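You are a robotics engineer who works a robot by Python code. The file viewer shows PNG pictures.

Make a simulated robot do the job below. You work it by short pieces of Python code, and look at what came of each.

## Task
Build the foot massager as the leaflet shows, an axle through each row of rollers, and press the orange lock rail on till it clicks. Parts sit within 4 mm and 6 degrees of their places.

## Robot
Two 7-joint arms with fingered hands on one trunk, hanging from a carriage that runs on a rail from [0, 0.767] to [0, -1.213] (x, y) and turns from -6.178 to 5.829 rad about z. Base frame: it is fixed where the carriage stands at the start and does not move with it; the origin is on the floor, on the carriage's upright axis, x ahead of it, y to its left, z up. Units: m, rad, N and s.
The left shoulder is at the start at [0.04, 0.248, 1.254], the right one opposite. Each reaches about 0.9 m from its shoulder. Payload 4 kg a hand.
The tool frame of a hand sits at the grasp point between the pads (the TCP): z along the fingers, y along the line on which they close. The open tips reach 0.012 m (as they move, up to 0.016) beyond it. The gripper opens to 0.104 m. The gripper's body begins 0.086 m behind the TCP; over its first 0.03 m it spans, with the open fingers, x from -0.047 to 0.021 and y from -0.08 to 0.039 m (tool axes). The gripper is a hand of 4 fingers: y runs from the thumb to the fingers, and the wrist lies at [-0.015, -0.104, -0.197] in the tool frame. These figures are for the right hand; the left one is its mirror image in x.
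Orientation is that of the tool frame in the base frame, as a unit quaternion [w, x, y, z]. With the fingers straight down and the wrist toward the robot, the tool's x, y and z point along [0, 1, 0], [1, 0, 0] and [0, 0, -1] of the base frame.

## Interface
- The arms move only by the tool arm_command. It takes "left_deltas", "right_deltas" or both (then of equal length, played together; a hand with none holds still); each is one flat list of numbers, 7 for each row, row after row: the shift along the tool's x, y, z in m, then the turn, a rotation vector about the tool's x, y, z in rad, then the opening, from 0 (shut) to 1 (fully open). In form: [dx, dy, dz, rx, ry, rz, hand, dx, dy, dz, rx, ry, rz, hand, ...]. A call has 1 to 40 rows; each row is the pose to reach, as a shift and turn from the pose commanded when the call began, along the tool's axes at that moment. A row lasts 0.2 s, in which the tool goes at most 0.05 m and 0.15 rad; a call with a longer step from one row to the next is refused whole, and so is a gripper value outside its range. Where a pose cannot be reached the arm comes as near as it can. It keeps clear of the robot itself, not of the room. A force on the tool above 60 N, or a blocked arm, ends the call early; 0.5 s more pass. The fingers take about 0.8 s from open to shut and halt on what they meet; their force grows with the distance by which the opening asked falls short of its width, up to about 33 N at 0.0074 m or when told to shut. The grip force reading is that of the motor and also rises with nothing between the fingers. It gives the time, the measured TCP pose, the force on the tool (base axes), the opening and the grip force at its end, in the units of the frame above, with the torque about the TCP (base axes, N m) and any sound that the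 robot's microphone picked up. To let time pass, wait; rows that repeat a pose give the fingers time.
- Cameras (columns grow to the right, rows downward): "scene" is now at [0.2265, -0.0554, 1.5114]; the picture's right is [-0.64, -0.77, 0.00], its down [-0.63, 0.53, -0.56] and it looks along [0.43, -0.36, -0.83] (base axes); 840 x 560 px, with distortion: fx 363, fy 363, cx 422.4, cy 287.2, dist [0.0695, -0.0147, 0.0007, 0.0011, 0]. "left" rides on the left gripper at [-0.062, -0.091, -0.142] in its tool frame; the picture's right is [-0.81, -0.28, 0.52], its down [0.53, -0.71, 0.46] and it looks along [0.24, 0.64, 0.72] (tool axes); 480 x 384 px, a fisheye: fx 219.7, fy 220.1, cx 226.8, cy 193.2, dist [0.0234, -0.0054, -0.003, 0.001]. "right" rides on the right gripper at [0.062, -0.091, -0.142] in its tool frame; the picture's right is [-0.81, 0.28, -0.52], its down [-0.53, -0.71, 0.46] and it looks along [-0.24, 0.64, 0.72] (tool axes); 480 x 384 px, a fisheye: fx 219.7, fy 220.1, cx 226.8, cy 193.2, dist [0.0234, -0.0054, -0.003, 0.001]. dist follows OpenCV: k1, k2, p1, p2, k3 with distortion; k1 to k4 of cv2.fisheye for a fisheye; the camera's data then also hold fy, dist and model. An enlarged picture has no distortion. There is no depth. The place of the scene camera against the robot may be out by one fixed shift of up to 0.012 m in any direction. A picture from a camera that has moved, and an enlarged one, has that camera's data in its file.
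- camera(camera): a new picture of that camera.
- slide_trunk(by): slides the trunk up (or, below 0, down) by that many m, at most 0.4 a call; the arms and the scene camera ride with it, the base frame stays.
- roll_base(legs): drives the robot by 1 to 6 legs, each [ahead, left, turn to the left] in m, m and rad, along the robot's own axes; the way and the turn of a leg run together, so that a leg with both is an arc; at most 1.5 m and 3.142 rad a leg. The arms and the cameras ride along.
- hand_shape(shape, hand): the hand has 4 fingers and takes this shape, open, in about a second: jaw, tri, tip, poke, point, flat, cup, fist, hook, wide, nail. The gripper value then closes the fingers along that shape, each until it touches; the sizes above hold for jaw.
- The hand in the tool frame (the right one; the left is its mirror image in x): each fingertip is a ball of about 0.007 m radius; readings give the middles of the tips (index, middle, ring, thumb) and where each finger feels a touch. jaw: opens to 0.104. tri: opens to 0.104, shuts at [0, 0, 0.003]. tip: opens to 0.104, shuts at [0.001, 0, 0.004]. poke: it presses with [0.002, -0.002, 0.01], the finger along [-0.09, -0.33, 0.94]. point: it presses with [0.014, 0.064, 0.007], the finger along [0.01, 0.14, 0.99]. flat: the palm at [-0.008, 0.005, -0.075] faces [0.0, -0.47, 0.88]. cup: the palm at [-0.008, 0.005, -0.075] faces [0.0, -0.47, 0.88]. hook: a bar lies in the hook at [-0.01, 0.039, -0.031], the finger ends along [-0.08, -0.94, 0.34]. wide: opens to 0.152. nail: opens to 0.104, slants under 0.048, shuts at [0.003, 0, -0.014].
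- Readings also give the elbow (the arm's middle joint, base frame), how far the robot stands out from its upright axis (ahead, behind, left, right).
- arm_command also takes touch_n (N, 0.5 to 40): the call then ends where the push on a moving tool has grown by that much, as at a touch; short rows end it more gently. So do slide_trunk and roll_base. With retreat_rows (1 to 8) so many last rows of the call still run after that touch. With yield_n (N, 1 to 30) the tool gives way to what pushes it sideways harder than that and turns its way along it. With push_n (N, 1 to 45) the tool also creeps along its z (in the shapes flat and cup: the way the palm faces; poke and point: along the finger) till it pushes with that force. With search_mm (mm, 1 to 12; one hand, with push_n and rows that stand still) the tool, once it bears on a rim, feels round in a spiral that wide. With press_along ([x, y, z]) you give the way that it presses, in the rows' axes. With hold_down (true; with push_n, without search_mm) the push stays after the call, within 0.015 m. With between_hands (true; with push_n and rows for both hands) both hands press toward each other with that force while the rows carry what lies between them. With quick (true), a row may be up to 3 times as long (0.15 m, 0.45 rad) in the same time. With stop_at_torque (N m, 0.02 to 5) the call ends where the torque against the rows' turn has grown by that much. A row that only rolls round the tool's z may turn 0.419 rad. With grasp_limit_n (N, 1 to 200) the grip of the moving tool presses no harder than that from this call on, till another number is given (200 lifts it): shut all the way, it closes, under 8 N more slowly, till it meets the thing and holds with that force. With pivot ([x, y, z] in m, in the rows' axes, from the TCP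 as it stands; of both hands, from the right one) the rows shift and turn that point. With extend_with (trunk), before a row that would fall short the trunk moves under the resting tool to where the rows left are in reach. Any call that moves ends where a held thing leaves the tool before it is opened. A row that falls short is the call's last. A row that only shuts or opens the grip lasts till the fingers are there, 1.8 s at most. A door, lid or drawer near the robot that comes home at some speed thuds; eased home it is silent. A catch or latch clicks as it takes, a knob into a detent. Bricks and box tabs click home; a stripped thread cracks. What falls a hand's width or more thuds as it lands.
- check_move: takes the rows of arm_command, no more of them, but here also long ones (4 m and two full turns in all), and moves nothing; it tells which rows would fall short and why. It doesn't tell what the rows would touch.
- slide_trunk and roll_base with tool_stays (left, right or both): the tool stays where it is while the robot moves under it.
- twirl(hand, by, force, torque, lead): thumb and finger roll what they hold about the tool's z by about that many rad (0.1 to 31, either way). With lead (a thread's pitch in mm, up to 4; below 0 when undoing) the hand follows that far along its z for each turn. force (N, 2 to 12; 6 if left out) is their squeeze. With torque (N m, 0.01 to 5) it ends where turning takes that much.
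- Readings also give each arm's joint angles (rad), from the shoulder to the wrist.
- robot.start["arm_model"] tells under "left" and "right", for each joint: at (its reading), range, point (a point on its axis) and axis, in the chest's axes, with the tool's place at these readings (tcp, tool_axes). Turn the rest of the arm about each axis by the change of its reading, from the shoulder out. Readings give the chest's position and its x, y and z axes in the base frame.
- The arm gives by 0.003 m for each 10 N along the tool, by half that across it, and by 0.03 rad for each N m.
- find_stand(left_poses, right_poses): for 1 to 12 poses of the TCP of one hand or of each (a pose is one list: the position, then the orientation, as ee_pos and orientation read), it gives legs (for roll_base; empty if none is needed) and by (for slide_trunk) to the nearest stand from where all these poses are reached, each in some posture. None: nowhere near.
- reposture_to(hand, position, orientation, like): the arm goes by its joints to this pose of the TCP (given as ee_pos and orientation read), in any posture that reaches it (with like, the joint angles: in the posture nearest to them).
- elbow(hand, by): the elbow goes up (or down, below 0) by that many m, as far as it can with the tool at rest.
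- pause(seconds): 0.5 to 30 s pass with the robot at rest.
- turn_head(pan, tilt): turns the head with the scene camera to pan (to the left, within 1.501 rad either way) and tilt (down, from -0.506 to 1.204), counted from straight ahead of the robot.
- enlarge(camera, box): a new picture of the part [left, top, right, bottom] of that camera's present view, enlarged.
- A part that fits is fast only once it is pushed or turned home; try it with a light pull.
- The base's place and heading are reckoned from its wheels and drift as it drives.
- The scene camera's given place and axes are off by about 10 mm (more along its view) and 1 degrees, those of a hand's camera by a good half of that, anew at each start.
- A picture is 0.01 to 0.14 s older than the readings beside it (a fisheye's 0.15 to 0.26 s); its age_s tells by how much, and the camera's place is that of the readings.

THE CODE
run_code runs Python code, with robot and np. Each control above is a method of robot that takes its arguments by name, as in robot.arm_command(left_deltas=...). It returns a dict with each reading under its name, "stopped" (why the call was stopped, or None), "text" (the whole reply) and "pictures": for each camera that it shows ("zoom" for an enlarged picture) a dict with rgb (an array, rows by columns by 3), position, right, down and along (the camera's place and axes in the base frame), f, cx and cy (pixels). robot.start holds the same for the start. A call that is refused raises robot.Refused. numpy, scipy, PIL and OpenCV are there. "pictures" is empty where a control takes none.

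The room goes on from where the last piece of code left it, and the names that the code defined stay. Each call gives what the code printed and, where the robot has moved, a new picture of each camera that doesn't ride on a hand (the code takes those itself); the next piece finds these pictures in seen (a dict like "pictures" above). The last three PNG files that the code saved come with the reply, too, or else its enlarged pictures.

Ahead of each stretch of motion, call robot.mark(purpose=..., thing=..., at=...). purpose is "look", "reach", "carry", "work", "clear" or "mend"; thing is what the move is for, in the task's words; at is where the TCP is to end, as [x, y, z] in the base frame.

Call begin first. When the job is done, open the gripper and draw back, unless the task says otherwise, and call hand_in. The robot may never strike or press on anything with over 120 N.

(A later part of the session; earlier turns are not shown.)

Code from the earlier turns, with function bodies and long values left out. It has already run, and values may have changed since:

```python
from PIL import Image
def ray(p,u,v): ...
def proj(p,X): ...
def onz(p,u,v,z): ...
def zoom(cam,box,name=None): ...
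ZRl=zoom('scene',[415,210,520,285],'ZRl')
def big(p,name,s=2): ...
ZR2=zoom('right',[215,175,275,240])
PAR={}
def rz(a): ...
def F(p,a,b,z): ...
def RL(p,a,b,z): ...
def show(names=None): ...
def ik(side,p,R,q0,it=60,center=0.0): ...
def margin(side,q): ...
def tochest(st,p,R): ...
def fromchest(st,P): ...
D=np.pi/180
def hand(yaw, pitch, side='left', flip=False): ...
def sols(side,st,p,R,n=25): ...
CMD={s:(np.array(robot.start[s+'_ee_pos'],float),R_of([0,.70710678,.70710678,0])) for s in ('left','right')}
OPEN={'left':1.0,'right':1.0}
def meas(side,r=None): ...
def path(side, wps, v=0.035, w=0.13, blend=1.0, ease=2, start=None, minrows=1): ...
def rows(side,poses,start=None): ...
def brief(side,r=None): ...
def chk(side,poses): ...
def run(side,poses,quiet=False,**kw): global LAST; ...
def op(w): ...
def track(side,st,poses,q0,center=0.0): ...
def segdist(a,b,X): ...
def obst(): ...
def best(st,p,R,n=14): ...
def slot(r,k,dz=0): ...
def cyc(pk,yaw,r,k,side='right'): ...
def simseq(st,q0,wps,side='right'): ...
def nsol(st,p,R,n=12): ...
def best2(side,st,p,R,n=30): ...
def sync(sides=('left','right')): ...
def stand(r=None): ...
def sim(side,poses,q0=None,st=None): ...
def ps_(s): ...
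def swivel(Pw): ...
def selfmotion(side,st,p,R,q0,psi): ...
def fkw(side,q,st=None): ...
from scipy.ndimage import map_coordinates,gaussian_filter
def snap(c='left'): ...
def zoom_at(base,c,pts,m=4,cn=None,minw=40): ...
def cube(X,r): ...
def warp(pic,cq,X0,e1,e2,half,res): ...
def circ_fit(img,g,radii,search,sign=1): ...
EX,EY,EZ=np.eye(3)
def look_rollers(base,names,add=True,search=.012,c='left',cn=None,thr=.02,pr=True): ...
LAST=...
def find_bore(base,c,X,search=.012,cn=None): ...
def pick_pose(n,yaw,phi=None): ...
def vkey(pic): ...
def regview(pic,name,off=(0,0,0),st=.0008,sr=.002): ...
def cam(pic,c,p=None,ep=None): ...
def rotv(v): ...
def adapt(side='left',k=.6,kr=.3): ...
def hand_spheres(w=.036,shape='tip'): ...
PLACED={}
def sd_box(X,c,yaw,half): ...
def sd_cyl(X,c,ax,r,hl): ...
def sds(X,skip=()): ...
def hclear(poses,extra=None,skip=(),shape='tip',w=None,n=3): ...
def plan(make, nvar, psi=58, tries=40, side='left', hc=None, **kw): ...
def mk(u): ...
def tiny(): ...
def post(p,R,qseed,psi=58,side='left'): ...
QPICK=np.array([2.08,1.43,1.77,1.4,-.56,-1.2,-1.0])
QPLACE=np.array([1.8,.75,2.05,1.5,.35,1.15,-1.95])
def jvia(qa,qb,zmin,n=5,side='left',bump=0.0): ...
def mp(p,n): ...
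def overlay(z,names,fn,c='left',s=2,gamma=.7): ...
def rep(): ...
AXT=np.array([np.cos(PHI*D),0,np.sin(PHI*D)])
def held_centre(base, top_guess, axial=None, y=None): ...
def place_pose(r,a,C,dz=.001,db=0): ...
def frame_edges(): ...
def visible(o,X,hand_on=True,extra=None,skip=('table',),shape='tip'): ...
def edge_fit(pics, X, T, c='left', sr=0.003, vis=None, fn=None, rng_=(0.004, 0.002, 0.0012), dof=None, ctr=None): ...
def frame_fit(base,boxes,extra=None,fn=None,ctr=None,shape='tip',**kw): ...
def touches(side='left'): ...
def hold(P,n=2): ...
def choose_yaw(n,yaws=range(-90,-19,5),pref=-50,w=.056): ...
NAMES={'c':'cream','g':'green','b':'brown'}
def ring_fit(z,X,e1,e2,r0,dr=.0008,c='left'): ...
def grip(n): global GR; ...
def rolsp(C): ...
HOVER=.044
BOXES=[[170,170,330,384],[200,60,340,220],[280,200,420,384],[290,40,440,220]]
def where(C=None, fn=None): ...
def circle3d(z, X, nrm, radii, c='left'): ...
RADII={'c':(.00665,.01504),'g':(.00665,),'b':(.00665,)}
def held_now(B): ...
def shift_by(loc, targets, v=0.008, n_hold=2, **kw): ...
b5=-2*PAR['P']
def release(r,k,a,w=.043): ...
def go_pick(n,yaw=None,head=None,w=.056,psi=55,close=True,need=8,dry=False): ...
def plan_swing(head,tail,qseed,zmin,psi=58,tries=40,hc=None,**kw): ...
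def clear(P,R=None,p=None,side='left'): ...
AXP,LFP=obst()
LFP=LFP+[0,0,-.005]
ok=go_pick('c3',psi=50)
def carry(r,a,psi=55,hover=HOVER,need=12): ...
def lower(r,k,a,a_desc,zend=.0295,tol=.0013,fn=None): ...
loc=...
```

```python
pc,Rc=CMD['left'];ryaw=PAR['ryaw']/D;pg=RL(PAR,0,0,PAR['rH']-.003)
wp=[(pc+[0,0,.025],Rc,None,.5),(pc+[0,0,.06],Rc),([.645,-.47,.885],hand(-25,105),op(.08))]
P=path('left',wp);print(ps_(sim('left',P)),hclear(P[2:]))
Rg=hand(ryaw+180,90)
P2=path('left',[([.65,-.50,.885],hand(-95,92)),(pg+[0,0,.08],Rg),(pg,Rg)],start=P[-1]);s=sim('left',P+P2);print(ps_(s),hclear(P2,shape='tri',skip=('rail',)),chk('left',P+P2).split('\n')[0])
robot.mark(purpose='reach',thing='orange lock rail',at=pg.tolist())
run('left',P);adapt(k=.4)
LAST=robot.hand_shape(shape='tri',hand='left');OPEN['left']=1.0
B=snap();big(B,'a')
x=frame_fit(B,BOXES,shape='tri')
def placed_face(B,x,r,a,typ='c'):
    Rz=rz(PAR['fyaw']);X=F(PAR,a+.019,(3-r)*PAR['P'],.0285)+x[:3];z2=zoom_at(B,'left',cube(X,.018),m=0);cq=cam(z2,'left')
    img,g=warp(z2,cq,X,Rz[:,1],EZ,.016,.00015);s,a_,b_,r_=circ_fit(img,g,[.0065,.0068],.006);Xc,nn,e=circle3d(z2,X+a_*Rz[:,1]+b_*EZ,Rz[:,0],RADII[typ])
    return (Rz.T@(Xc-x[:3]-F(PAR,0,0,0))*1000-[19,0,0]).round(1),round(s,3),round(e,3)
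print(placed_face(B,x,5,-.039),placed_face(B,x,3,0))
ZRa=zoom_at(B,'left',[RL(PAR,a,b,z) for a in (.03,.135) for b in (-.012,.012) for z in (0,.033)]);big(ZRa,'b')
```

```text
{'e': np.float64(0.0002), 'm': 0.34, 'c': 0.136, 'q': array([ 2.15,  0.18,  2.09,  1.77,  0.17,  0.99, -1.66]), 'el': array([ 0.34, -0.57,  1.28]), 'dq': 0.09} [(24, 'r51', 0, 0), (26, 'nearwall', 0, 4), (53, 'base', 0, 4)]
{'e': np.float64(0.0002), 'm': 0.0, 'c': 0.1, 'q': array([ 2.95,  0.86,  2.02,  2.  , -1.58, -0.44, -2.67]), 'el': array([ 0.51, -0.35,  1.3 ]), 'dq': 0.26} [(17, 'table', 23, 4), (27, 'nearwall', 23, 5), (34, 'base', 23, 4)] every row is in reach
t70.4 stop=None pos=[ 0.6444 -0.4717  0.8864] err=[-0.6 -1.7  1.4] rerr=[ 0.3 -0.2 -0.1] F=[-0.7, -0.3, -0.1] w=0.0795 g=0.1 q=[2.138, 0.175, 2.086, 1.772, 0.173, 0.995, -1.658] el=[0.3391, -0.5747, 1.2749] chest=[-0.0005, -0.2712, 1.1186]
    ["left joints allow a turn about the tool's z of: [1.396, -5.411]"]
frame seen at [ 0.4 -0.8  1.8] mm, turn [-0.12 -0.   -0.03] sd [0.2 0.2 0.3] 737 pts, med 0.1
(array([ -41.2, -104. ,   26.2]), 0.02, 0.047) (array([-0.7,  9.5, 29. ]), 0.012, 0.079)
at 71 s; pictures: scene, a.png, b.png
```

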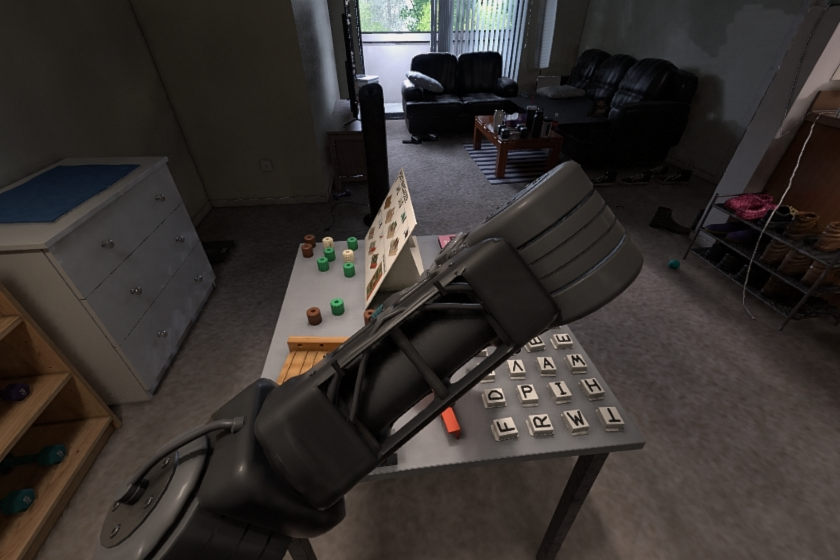

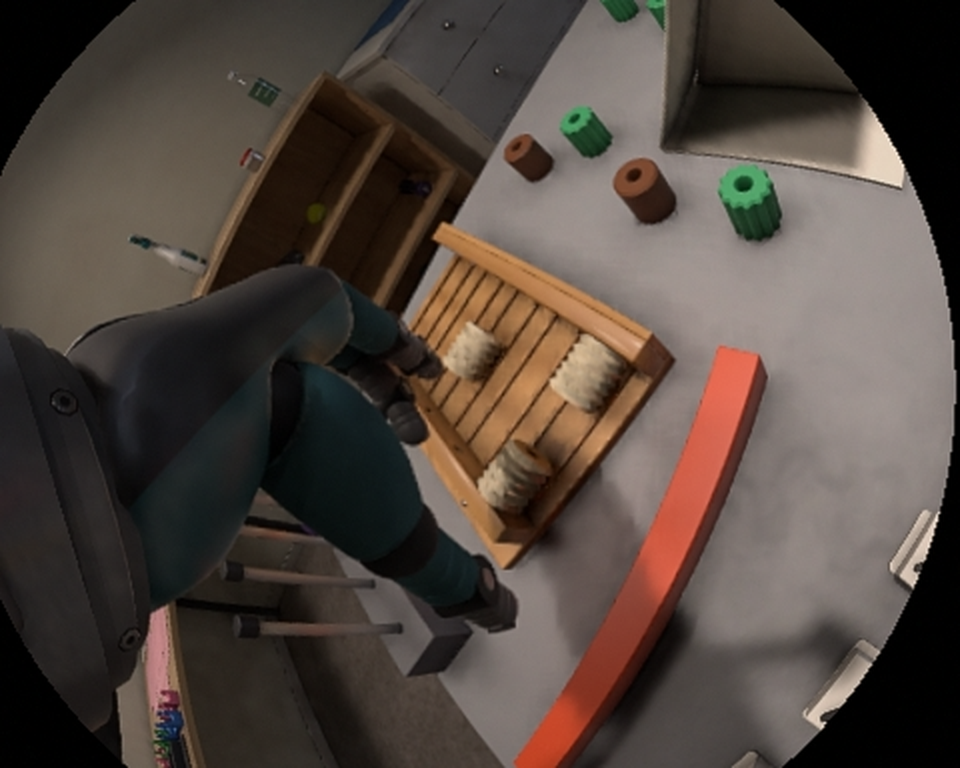

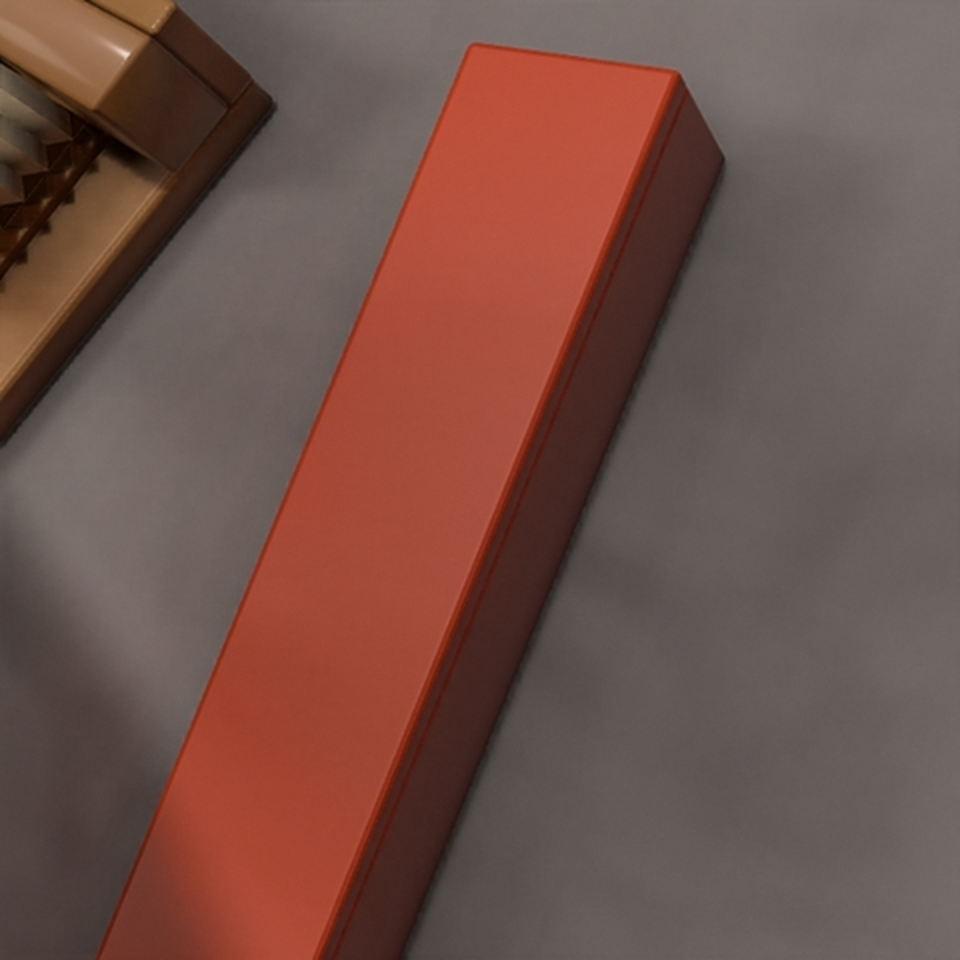

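```python
show('rx ry ryaw rL rW rH'.split())
cz=cam(ZRl,'scene0',ep='e0');Rr=rz(PAR['ryaw']);o0=RL(PAR,0,0,0)
def loc_r(X): return ((Rr.T@(X-o0))*1000).round(1)
def vplane(c,uv):
    o,r=ray(c,*uv);n=np.cross(r,EZ);n/=np.linalg.norm(n);return n,n@o
for L_,R_,bot in (((209,205),(254,218),(231,236)),((553,432),(601,440),(576,460))):
    (n1,d1),(n2,d2)=vplane(cz,L_),vplane(cz,R_);Xb=onz(cz,*bot,PAR['zt']);rad=abs((n1@Xb-d1)-(n2@Xb-d2))/2
    v=Xb-cz['position'];v[2]=0;v/=np.linalg.norm(v);c_=Xb+v*rad;c_-=n1*((n1@c_-d1)+(n2@c_-d2))/2
    print('boss r',round(rad*1000,1),loc_r(c_))
c2=cam(ZR2,'right',ep='e0');print('wall foot',loc_r(onz(c2,397/2,855/2,PAR['zt'])),loc_r(onz(c2,423/2,868/2,PAR['zt'])))
RD_=dict(L=PAR['rL'],W=PAR['rW'],H=PAR['rH'],t=.004,tf=.003,bb=PAR['pb'],br=.008)
def rail_edges(c,R):
    L,W,H,t,tf=[RD_[k] for k in('L','W','H','t','tf')];E=[]
    def line(a,b,step=.006):
        a=np.array(a);b=np.array(b);l=np.linalg.norm(b-a);n=max(2,int(l/step))
        for s in (np.arange(n)+.5)/n:E.append((*(a+(b-a)*s),*((b-a)/l)))
    for b,z in ((W,H),(-W,H),(-W,0),(W,H-tf),(-W+t,0)): line((-L,b,z),(L,b,z))
    for s in(-1,1):
        line((s*L,-W,H),(s*L,W,H),.002);line((s*L,-W,0),(s*L,-W,H),.003);line((s*L,-W+t,0),(s*L,-W+t,H-tf),.003);line((s*L,-W+t,H-tf),(s*L,W,H-tf),.003)
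        for th in np.arange(0,6.28,.35):E.append((s*RD_['bb']+RD_['br']*np.cos(th),RD_['br']*np.sin(th),0,-np.sin(th),np.cos(th),0))
    E=np.array(E);return c+E[:,:3]@R.T,E[:,3:]@R.T
def rail_sd(X,c,R):
    Y=(X-c)@R;L,W,H,t,tf=[RD_[k] for k in('L','W','H','t','tf')]
    d=np.minimum(sd_box(Y,np.array([0,0,H-tf/2]),0,np.array([L,W,tf/2])),sd_box(Y,np.array([0,-W+t/2,H/2]),0,np.array([L,t/2,H/2])))
    for s in(-1,1):d=np.minimum(d,sd_cyl(Y,np.array([s*RD_['bb'],0,H/2]),EZ,RD_['br'],H/2))
    return d
def rail_fit(B,c,R,dof=(.01,.01,.002,.002,.002,.03),fn=None,rng_=(.005,.002,.0012),nz=3):
    X,T=rail_edges(c,R);o=cam(B,'left')['position'];vis=visible(o,X,skip=('table','rail'),shape='tri');d=o-X;d/=np.linalg.norm(d,axis=1)[:,None]
    vis&=rail_sd(X[:,None]+d[:,None]*np.arange(.0015,.12,.001)[None,:,None],c,R).min(1)>-.0002
    pics=[];L=RD_['L'];cb=cam(B,'left')
    for a0 in np.linspace(L,-L,nz+1)[:-1]:
        pts=np.array([c+R@[a,b,z] for a in (a0,a0-2*L/nz) for b in(-.015,.015) for z in(-.003,.036)]);dd=pts-o
        if (dd@cb['along']/np.linalg.norm(dd,axis=1)).min()<.35: continue
        try: pics.append(zoom_at(B,'left',pts,m=3))
        except robot.Refused: pass
    x,sd,n,med,ctr=edge_fit(pics,X,T,vis=vis,fn=fn,dof=dof,ctr=c,rng_=rng_)
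    print('rail shift',(x[:3]*1000).round(1),'turn',(x[3:]/D).round(2),'sd',(sd[:3]*1000).round(1),n,round(med*1000,2));return c+x[:3],rotv(x[3:])@R
rc,rR=rail_fit(B,o0,Rr,fn='a')
Zt=zoom_at(B,'left',[F(PAR,a,b,.03) for a in(-.07,.07) for b in(-.13,.02)]);Rz=rz(PAR['fyaw'])
img,g=warp(Zt,cam(Zt,'left'),F(PAR,0,-.052,.0285)+x[:3],-Rz[:,1],-Rz[:,0],.08,.00025);img=img.copy()
for a in(-60.6,-22,-19,19,22,60.6):
    j=int((-a/1000+.08)/.00025);img[j,::3]=(0,255,0)
Image.fromarray(img).save('b.png')
```

```text
rx 0.6246±0.0014, ry -0.5335±0.0016, ryaw 0.1567±0.0036, rL 0.1338±0.0006, rW 0.0119±0.0003, rH 0.0329±0.0008
boss r 8.4 [78.4 -0.2 -0. ]
boss r 8.3 [-77.7  -0.6   0. ]
wall foot [-133.2   -7.4    0. ] [-133.5  -11.9    0. ]
rail shift [ 1.3 -1.3  1. ] turn [-0.01  0.   -0.05] sd [0.3 0.1 0.4] 219 0.13
at 71 s; pictures: a.png, b.png
```

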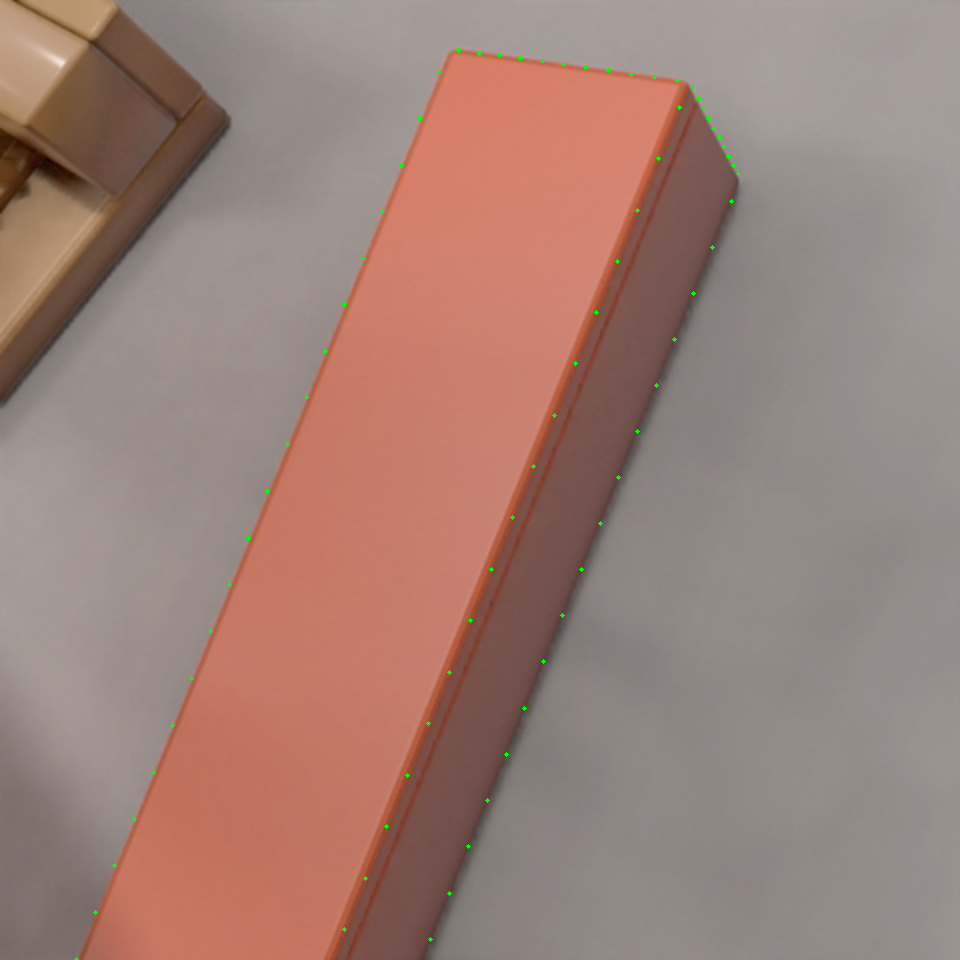

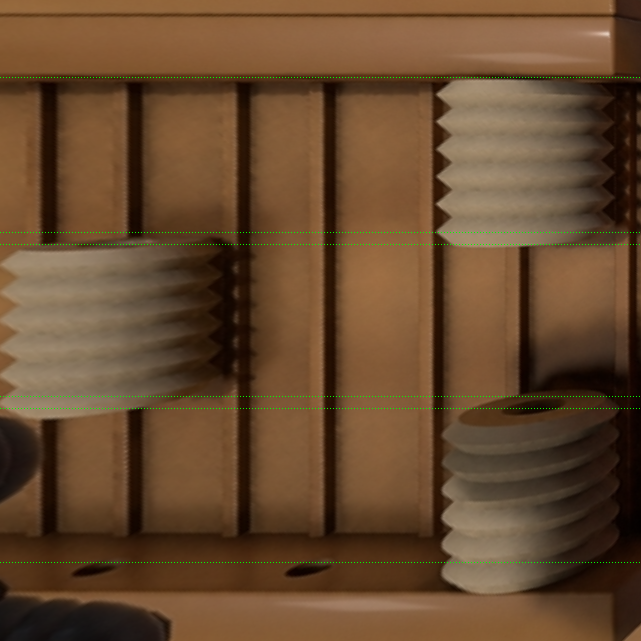

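```python
X=mp(PAR,('top','b4'));z,Xn,uv,s,r,img=find_bore(B,'left',X,.006);z=zoom_at(B,'left',cube(Xn-[0,0,.019],.021),m=0);cq=cam(z,'left')
Xn,rb,e=ring_fit(z,Xn,EX,EY,.00665);print('bore',rb,(Xn-X)*1000)
for r0 in (.015,.016): print('top flat',ring_fit(z,Xn,EX,EY,r0)[1:])
v=cq['position']-Xn;v[2]=0;v/=np.linalg.norm(v);w=np.cross(EZ,v)
L_=gaussian_filter(np.log(z['rgb'].astype(float)+15),(.8,.8,0))
def prof(Pp):
    uv=proj(cq,Pp.reshape(-1,3)).reshape(*Pp.shape[:-1],2);return np.stack([map_coordinates(L_[...,c],[uv[...,1],uv[...,0]],order=1) for c in range(3)],-1)
rs=np.arange(.016,.020,.00005)
for sgn in(-1,1):
    g=np.linalg.norm(np.gradient(prof(Xn-[0,0,.02]+sgn*rs[:,None]*w),axis=0),axis=-1);print('side',rs[g.argmax()])
zs=np.arange(-.044,.001,.00005);th=np.linspace(-.5,.5,9)
g=np.linalg.norm(np.gradient(prof(Xn+.0178*(np.cos(th)[:,None,None]*v+np.sin(th)[:,None,None]*w)+zs[None,:,None]*EZ).mean(0),axis=0),axis=-1)
from scipy.signal import find_peaks
print([(round(zs[i]*1000,2),round(g[i],3)) for i in find_peaks(g,height=.006,distance=10)[0]])
Image.fromarray(z['rgb']).save('a.png')
# lying cream (5,3): ridge tips along its top line
cq=cam(Zt,'left');L_=gaussian_filter(np.log(Zt['rgb'].astype(float)+15),(.6,.6,0))
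Zu=zoom_at(B,'left',[F(PAR,a,b,.03) for a in(-.065,.065) for b in(-.125,-.085)]);big(Zu,'b')
cq=cam(Zu,'left');Rz=rz(PAR['fyaw']);print(Rz.T@(cq['position']-F(PAR,0,0,0)-x[:3]))
```

```text
bore 0.006692221135308307 [1.48693556 0.69456147 0.        ]
top flat (np.float64(0.016112512926258878), 2.225567514336363e-05)
top flat (np.float64(0.01611250180489406), 2.1358756762039285e-05)
side 0.01810000000000006
side 0.018150000000000062
[(np.float64(-39.55), np.float64(0.131)), (np.float64(-37.65), np.float64(0.063)), (np.float64(-3.0), np.float64(0.01)), (np.float64(-2.4), np.float64(0.097))]
[ 0.04744643 -0.26577557  0.25211121]
at 71 s; pictures: a.png, b.png
```

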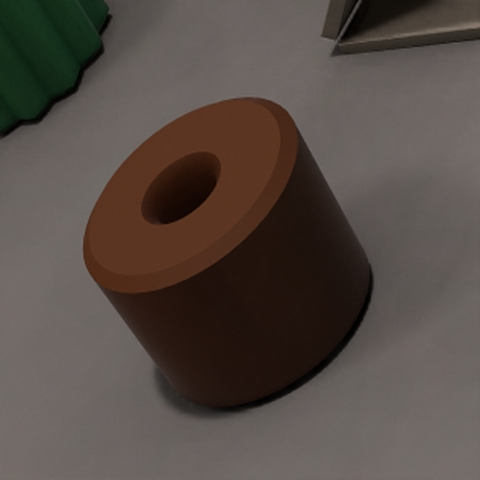

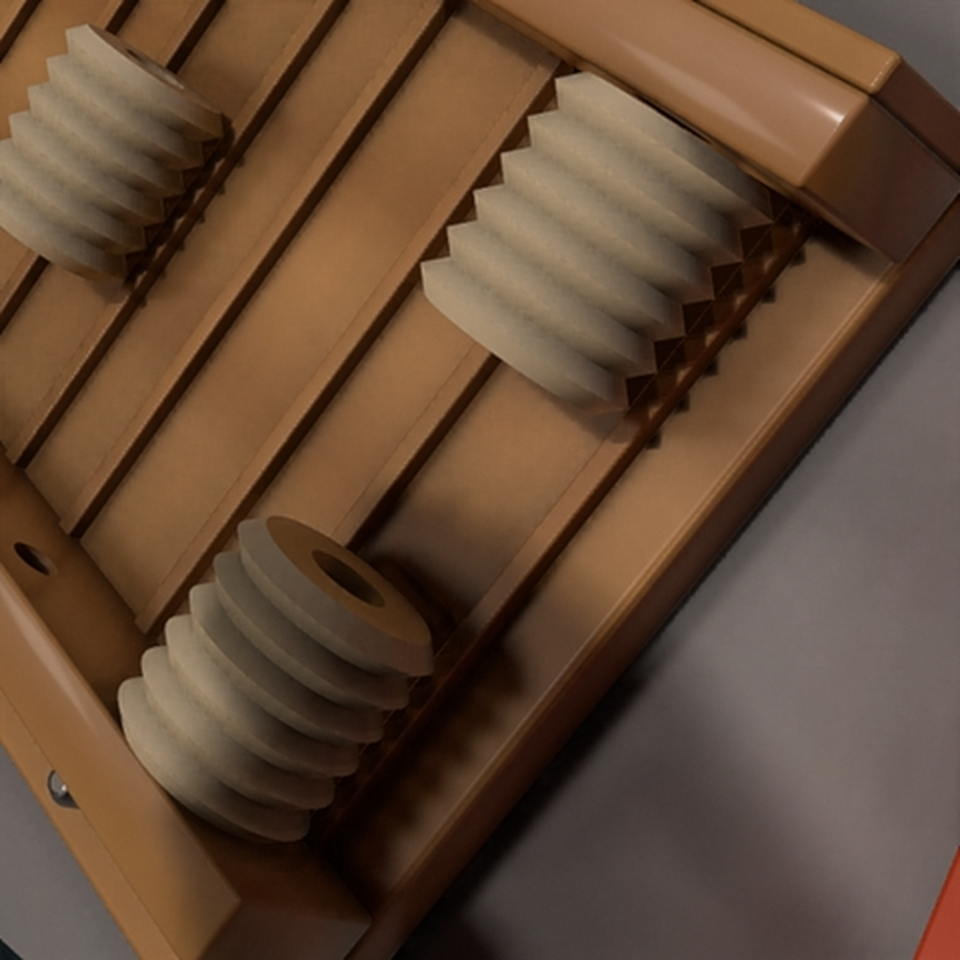

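```python
dz=.039-PAR['Hr'];PAR['zt']-=dz
for k in ('Hr','Hb','Hw','Hh','ph','ribh','hH','aH','rH'):PAR[k]+=dz
RADII['b']=(.00665,.016);RD_.update(H=PAR['rH']-.0005,t=.0042,br=.0082);PAR['rx']+=.0009;PAR['ry']-=.0005
PLACED[(5,1)]=-.041;PLACED[(5,3)]=.0405;PLACED[(3,2)]=-.0006
show('zt Hb Hw Hh rH'.split())
ryaw=PAR['ryaw']/D;Rg=hand(ryaw+180,90);pg=RL(PAR,.01,0,RD_['H']-.002)
# set-down: near end (the present far end) at NE, pointing -45 deg
NE=np.array([.865,-.140,PAR['zt']]);u45=np.array([.7071,-.7071,0]);pd=NE+u45*(RD_['L']-.01)+[0,0,RD_['H']-.002];Rd_=hand(-45,90)
print(pd)
for nm,p,R in (('grasp',pg,Rg),('down',pd,Rd_)):
    print(nm)
    for o in best2('left',stand(),p,R,30)[:30]:
        if o[2][2]>0 and o[3][2]>1.02: print('  ',*o)
print(LAST['left_joint angles'])
```

```text
zt 0.7508±0.0013, Hb 0.0118±0.0004, Hw 0.0437±0.0005, Hh 0.0324±0.0004, rH 0.0339±0.0008
[ 0.95252155 -0.22752155  0.78224705]
grasp
   0.47 0.09 [ 1.62  0.25  1.98  1.96 -0.91 -1.53 -2.23] [ 0.37 -0.61  1.12]
   0.45 0.088 [1.59 0.24 1.97 1.96 2.26 1.56 0.93] [ 0.36 -0.61  1.11]
   0.36 0.08 [1.46 0.19 1.92 1.96 2.35 1.65 1.01] [ 0.35 -0.61  1.07]
   0.08 0.11 [2.89 0.85 2.04 1.96 1.53 0.48 0.53] [ 0.51 -0.36  1.3 ]
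   0.0 0.11 [2.97 0.87 2.01 1.96 1.49 0.43 0.54] [ 0.52 -0.34  1.3 ]
down
   0.59 0.141 [ 2.22  1.26  1.98  0.91  0.    0.49 -2.14] [ 0.57 -0.36  1.15]
   0.49 0.14 [ 1.68  1.17  2.07  0.91  0.72  0.56 -2.5 ] [ 0.56 -0.4   1.12]
   0.12 0.141 [ 2.84  1.31  1.73  0.91 -0.64  0.55 -1.82] [ 0.57 -0.32  1.17]
   0.02 0.141 [ 2.95  1.31  1.68  0.91 -0.72  0.56 -1.78] [ 0.57 -0.31  1.17]
   0.01 0.141 [ 2.96  1.32  1.67  0.91 -0.74  0.56 -1.78] [ 0.57 -0.31  1.17]
[2.136, 0.176, 2.086, 1.77, 0.173, 0.995, -1.658]
at 71 s; pictures: none, as the robot has not moved
```

```python
QG=np.array([2.2,.5,2.2,1.96,-1.2,-1.0,-2.45])
P=plan_swing([],[(pg+[0,0,.075],Rg,op(.05)),(pg+[0,0,.03],Rg,op(.05),.7),(pg,Rg,op(.05),.4)],QG,.875,psi=55,hc=(25,0,5,dict(shape='tri')))
c=hclear(P,shape='tri',skip=('rail',));t=chk('left',P).split('\n')[0];print(c,hclear(P[:-5],shape='tri'),t)
if 'every' in t and c[0][0]>10:
    robot.mark(purpose='reach',thing='orange lock rail',at=pg.tolist())
    run('left',hold(P,2));adapt(k=.5,kr=.5)
    B=snap();big(B,'a');rc,rR=rail_fit(B,RL(PAR,0,0,0),rz(PAR['ryaw']));p,R=meas('left');print('rail top centre in tool',(R.T@(rc+[0,0,RD_['H']]-p)*1000).round(1))
```

```text
plan 1.58 [ 0.58 -0.5  -0.56  0.08 -0.05  0.12 -0.12] 27 rows psi 48 {'e': np.float64(0.0001), 'm': 0.46, 'c': 0.105, 'q': array([ 2.  ,  0.43,  2.09,  1.96, -1.15, -1.22, -2.42]), 'el': array([ 0.42, -0.56,  1.22]), 'dq': 0.14}
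[(18, 'table', 26, 4), (44, 'nearwall', 26, 5), (46, 'base', 26, 4)] [(46, 'leaflet', 10, 1), (61, 'rail', 21, 4), (70, 'farwall', 17, 4)] every row is in reach
t77.2 stop=None pos=[ 0.6372 -0.5333  0.7809] err=[ 1.8 -0.9 -1.3] rerr=[ 0.1 -0.1  0.2] F=[0.8, -0.7, -0.8] w=0.0498 g=0.1 q=[1.953, 0.419, 2.089, 1.957, -1.117, -1.246, -2.407] el=[0.4131, -0.5692, 1.2105] chest=[-0.0007, -0.2716, 1.1201]
    ["left joints allow a turn about the tool's z of: [1.222, -6.283]"]
rail shift [ 0.7 -1.   0.8] turn [-0.    0.    0.01] sd [0.4 0.6 0.9] 108 0.1
rail top centre in tool [-11.1  -0.1  -4.1]
at 77 s; pictures: scene, a.png
```

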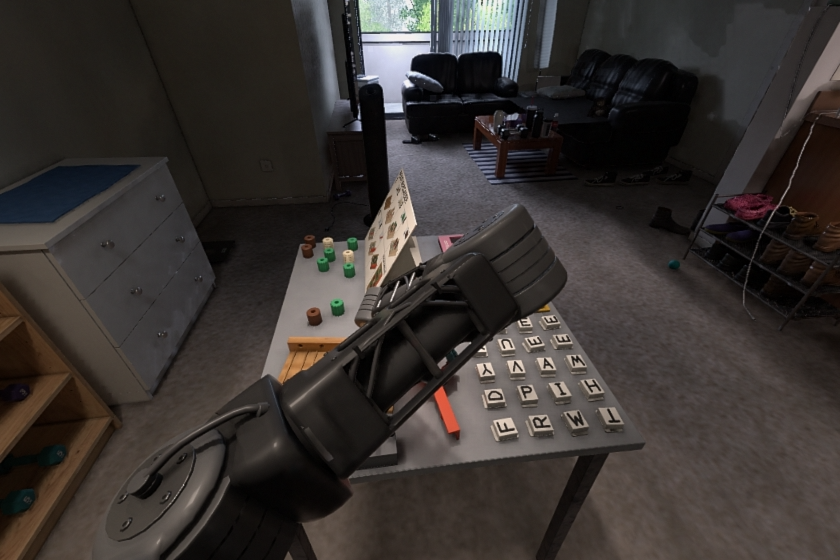

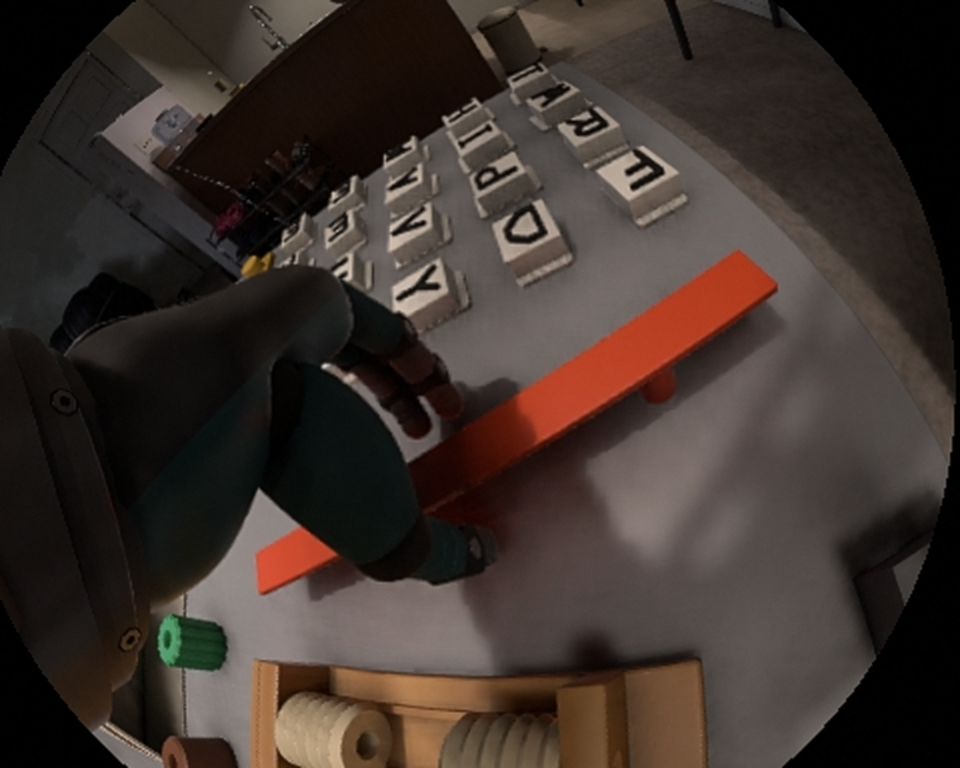

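```python
pc,Rc=CMD['left'];run('left',[(pc,Rc,0.0)],grasp_limit_n=20)
B=snap();rc,rR=rail_fit(B,rc,rR,dof=(.004,.004,.003,.1,.02,.05),fn='a');p,R=meas('left');RH=(R.T@(rc-p),R.T@rR);print((RH[0]*1000).round(1),RH[1].round(3))
RAIL_ON_TABLE=False
def railsp(RH,r=.012): return np.array([[*(RH[0]+RH[1]@np.array([a,0,z])),r] for a in np.linspace(-.125,.125,12) for z in (.011,.022)])
# wanted rail pose: its +a end at NE
Rw=rz(135*D);cw=NE+u45*RD_['L']
Rd_=Rw@RH[1].T;pd=cw-Rd_@RH[0];print(pd,Rd_.round(2))
P=plan_swing([(pc+[0,0,.03],Rc,None,.6),(pc+[0,0,.085],Rc)],[(pd+[0,0,.08],Rd_),(pd+[0,0,.03],Rd_,None,.7),(pd+[0,0,.004],Rd_,None,.35)],np.array([2.2,1.26,1.98,.91,0,.49,-2.14]),.89,psi=45,tries=60,hc=(30,4,5,dict(shape='tri',extra=railsp(RH),w=.024)))
print(hclear(P[4:-5],shape='tri',extra=railsp(RH),w=.024),hclear(P[-5:],shape='tri',extra=railsp(RH),w=.024,skip=('table',)),chk('left',P).split('\n')[0])
print(np.array([[*p_,np.degrees(np.arccos(-R_[2,2]))] for p_,R_,o in P[::3]]).round(2))
```

```text
t78.9 stop=None pos=[ 0.6371 -0.5333  0.7812] err=[ 0.8 -0.4 -0.4] rerr=[ 0.1 -0.1  0.1] F=[-0.4, -0.1, -0.1] w=0.0189 g=19.9 q=[1.953, 0.419, 2.089, 1.958, -1.117, -1.248, -2.407] el=[0.4131, -0.5692, 1.2105] chest=[-0.0006, -0.2716, 1.1201]
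    ['left_touch: [[-0.009, 0.0082, 0.0038], [0.0093, 0.0089, 0.0045], -, [0.0001, -0.0148, 0.0008]]', "left joints allow a turn about the tool's z of: [1.222, -6.283]"]
rail shift [-0.4  2.1  0.3] turn [ 0.17  0.1  -0.31] sd [0.4 1.1 1.4] 102 0.12
[-11.2  -2.1  29.3] [[ 1.     0.009  0.003]
 [ 0.009 -1.     0.001]
 [ 0.004 -0.001 -1.   ]]
[ 0.95316521 -0.22532652  0.78014605] [[-0.71  0.7  -0.  ]
 [ 0.7   0.71  0.  ]
 [ 0.    0.   -1.  ]]
plan 12.95 [ 0.5   0.26 -0.77  0.66 -1.    1.   -0.72] 30 rows psi 33 {'e': np.float64(0.0002), 'm': 0.47, 'c': 0.109, 'q': array([ 2.18,  1.26,  1.99,  0.9 ,  0.04,  0.5 , -2.15]), 'el': array([ 0.57, -0.36,  1.15]), 'dq': 0.12}
[(-5, 'leaflet', 10, 28), (50, 'g4', 20, 27), (50, 'g6', 8, 27)] [(21, 'g4', 2, 27), (26, 'b3', 4, 5), (39, 'g5', 4, 5)] every row is in reach
[[ 0.64 -0.53  0.79  0.08]
 [ 0.65 -0.53  0.86  2.15]
 [ 0.73 -0.5   0.89 17.67]
 [ 0.81 -0.45  0.91 31.36]
 [ 0.87 -0.39  0.94 41.1 ]
 [ 0.92 -0.31  0.96 43.86]
 [ 0.94 -0.24  0.95 36.82]
 [ 0.95 -0.21  0.91 21.28]
 [ 0.95 -0.22  0.86  2.23]
 [ 0.95 -0.23  0.8   0.21]]
at 79 s; pictures: scene, a.png
```

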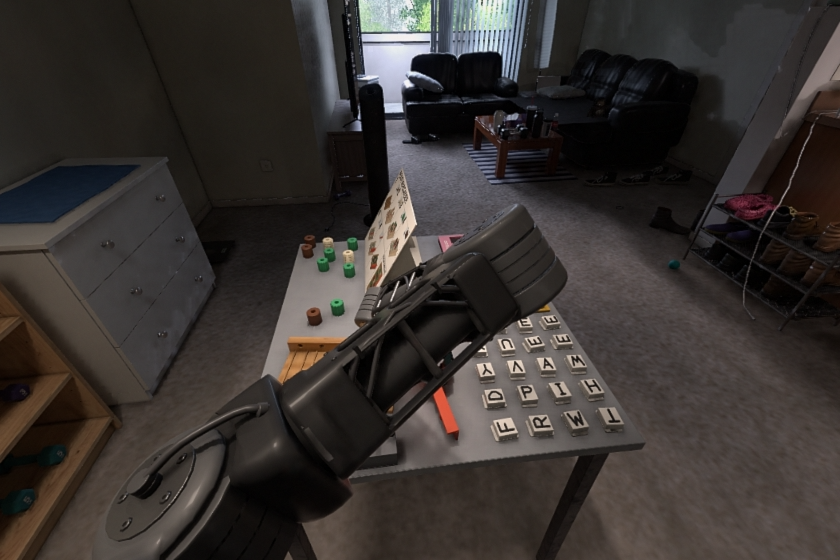

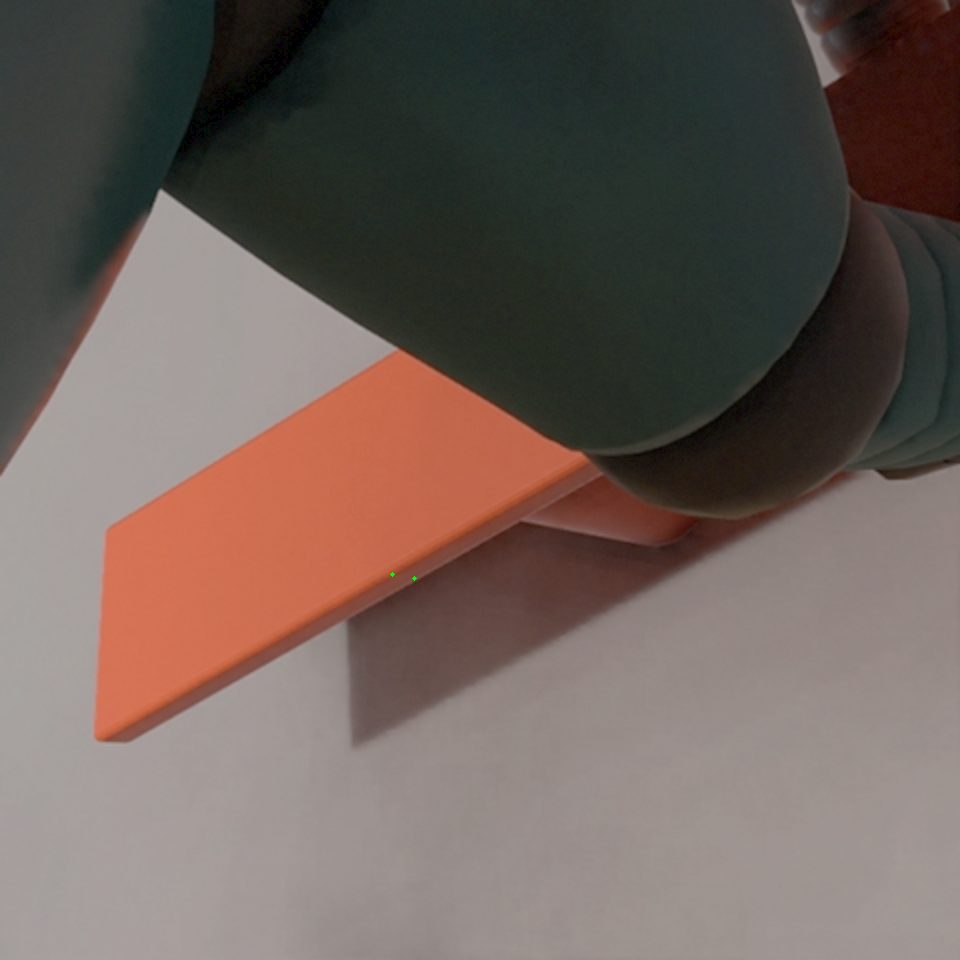

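```python
qa=sim('left',path('left',[(pc+[0,0,.085],Rc)]))['T'][-1][0];qb=post(pd+[0,0,.08],Rd_,np.array([2.2,1.26,1.98,.91,0,.49,-2.14]),50);V=jvia(qa,qb,.89)
def mk(u):
    ctl=np.array([.74+.05*u[0],-.27+.05*u[1],.96+.03*u[2]]);a=pc+[0,0,.085];b=pd+[0,0,.08];out=[(pc+[0,0,.03],Rc,None,.6),(a,Rc)]
    for i,(p_,R_) in enumerate(V):
        t=(i+1)/6;s=np.sin(np.pi*t);out.append(((1-t)**2*a+2*t*(1-t)*ctl+t*t*b,rotv(.3*u[3:6]*s)@R_))
    return out+[(b,Rd_),(pd+[0,0,.03],Rd_,None,.7),(pd+[0,0,.004],Rd_,None,.35)]
P=plan(mk,6,psi=40,tries=70,hc=(40,4,5,dict(shape='tri',extra=railsp(RH),w=.024)))
c=hclear(P[4:-5],shape='tri',extra=railsp(RH),w=.024);t=chk('left',P).split('\n')[0];print(c,t)
print(np.array([[*p_,np.degrees(np.arccos(min(1,-R_[2,2])))] for p_,R_,o in P[::3]]).round(2))
if c[0][0]>25 and 'every' in t:
    robot.mark(purpose='carry',thing='orange lock rail, turned end for end, to take it as a hook',at=pd.tolist())
    run('left',hold(P,1));adapt(k=.5,kr=.5)
    B=snap();big(B,'a');p,R=meas('left');rc,rR=rail_fit(B,p+R@RH[0],R@RH[1],dof=(.004,.004,.004,.1,.05,.05));print(rc,rc[2]-PAR['zt'],rR.round(3))
```

```text
plan 1.98 [ 0.57  0.2   1.   -0.11 -0.25 -0.38] 29 rows psi 33 {'e': np.float64(0.0002), 'm': 0.18, 'c': 0.109, 'q': array([ 2.17,  1.26,  1.99,  0.9 ,  0.05,  0.5 , -2.16]), 'el': array([ 0.57, -0.36,  1.15]), 'dq': 0.18}
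[(40, 'leaflet', 13, 27), (42, 'r53', 7, 27), (45, 'farwall', 8, 27)] every row is in reach
[[ 0.64 -0.53  0.79  0.08]
 [ 0.64 -0.52  0.87  2.33]
 [ 0.68 -0.46  0.9  18.75]
 [ 0.72 -0.39  0.92 31.15]
 [ 0.77 -0.34  0.92 36.36]
 [ 0.82 -0.29  0.92 33.76]
 [ 0.87 -0.26  0.91 24.76]
 [ 0.92 -0.24  0.88 11.16]
 [ 0.95 -0.23  0.84  0.27]
 [ 0.95 -0.23  0.79  0.21]]
t85.1 stop=None pos=[ 0.9541 -0.2262  0.784 ] err=[ 0.9 -0.9 -0.1] rerr=[-0.3 -0.  -0.2] F=[-0.4, 0.2, -0.9] w=0.0114 g=20.1 q=[2.208, 1.265, 1.977, 0.895, 0.014, 0.503, -2.143] el=[0.5689, -0.3599, 1.1522] chest=[-0.0005, -0.2732, 1.1196]
    ['left_touch: [[-0.01, 0.0066, -0.0016], [0.0099, 0.0074, -0.0006], -, [-0.0007, -0.0067, -0.0035]]', "left joints allow a turn about the tool's z of: [0.349, -0.349]"]
rail shift [ 1.7  2.2 -3.5] turn [ 1.37  1.21 -0.18] sd [0.9 0.9 1.2] 64 0.42
[ 0.96221269 -0.23345763  0.75125985] 0.00045506304959497257 [[-0.703 -0.711  0.02 ]
 [ 0.711 -0.703 -0.019]
 [ 0.028  0.001  1.   ]]
at 85 s; pictures: scene, a.png
```

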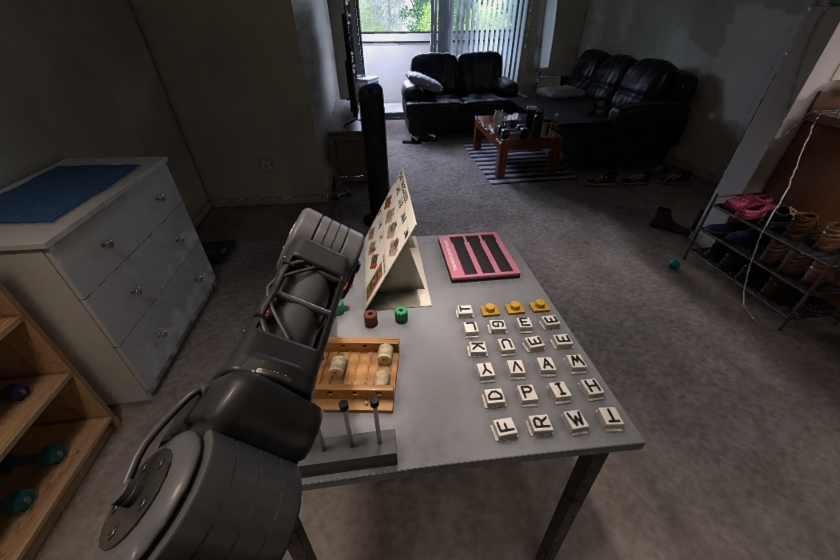

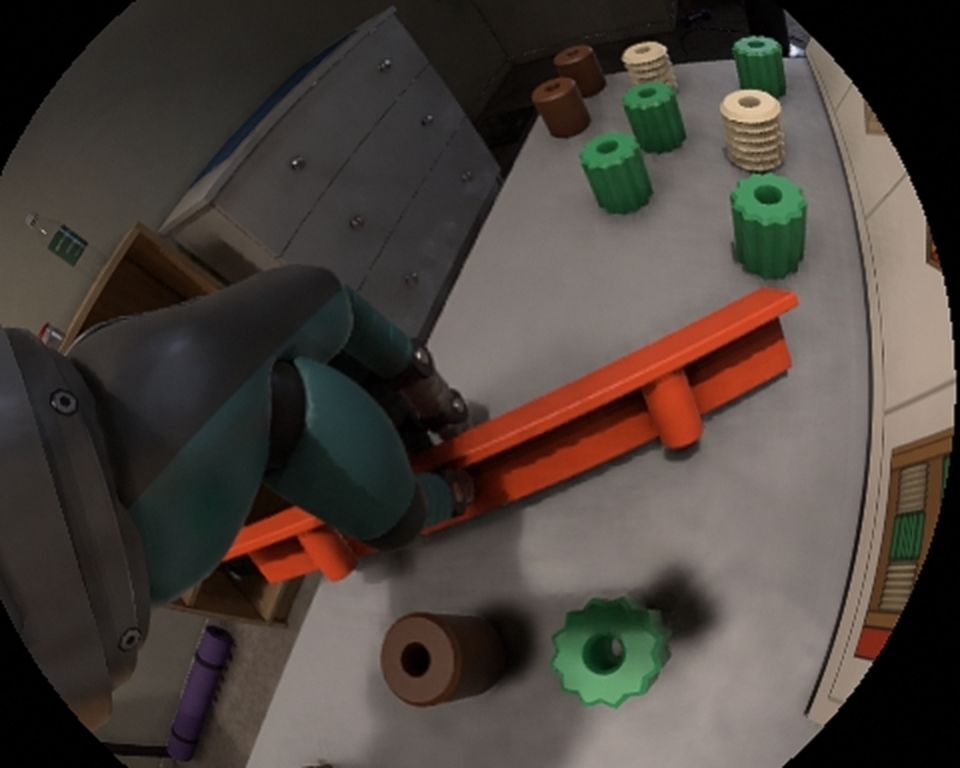

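```python
Zr=zoom('left',[305,135,410,235]);Zr2=zoom('left',[105,240,190,300])
big(Zr,'a');big(Zr2,'b')
```

```text
at 85 s; pictures: a.png, b.png
```

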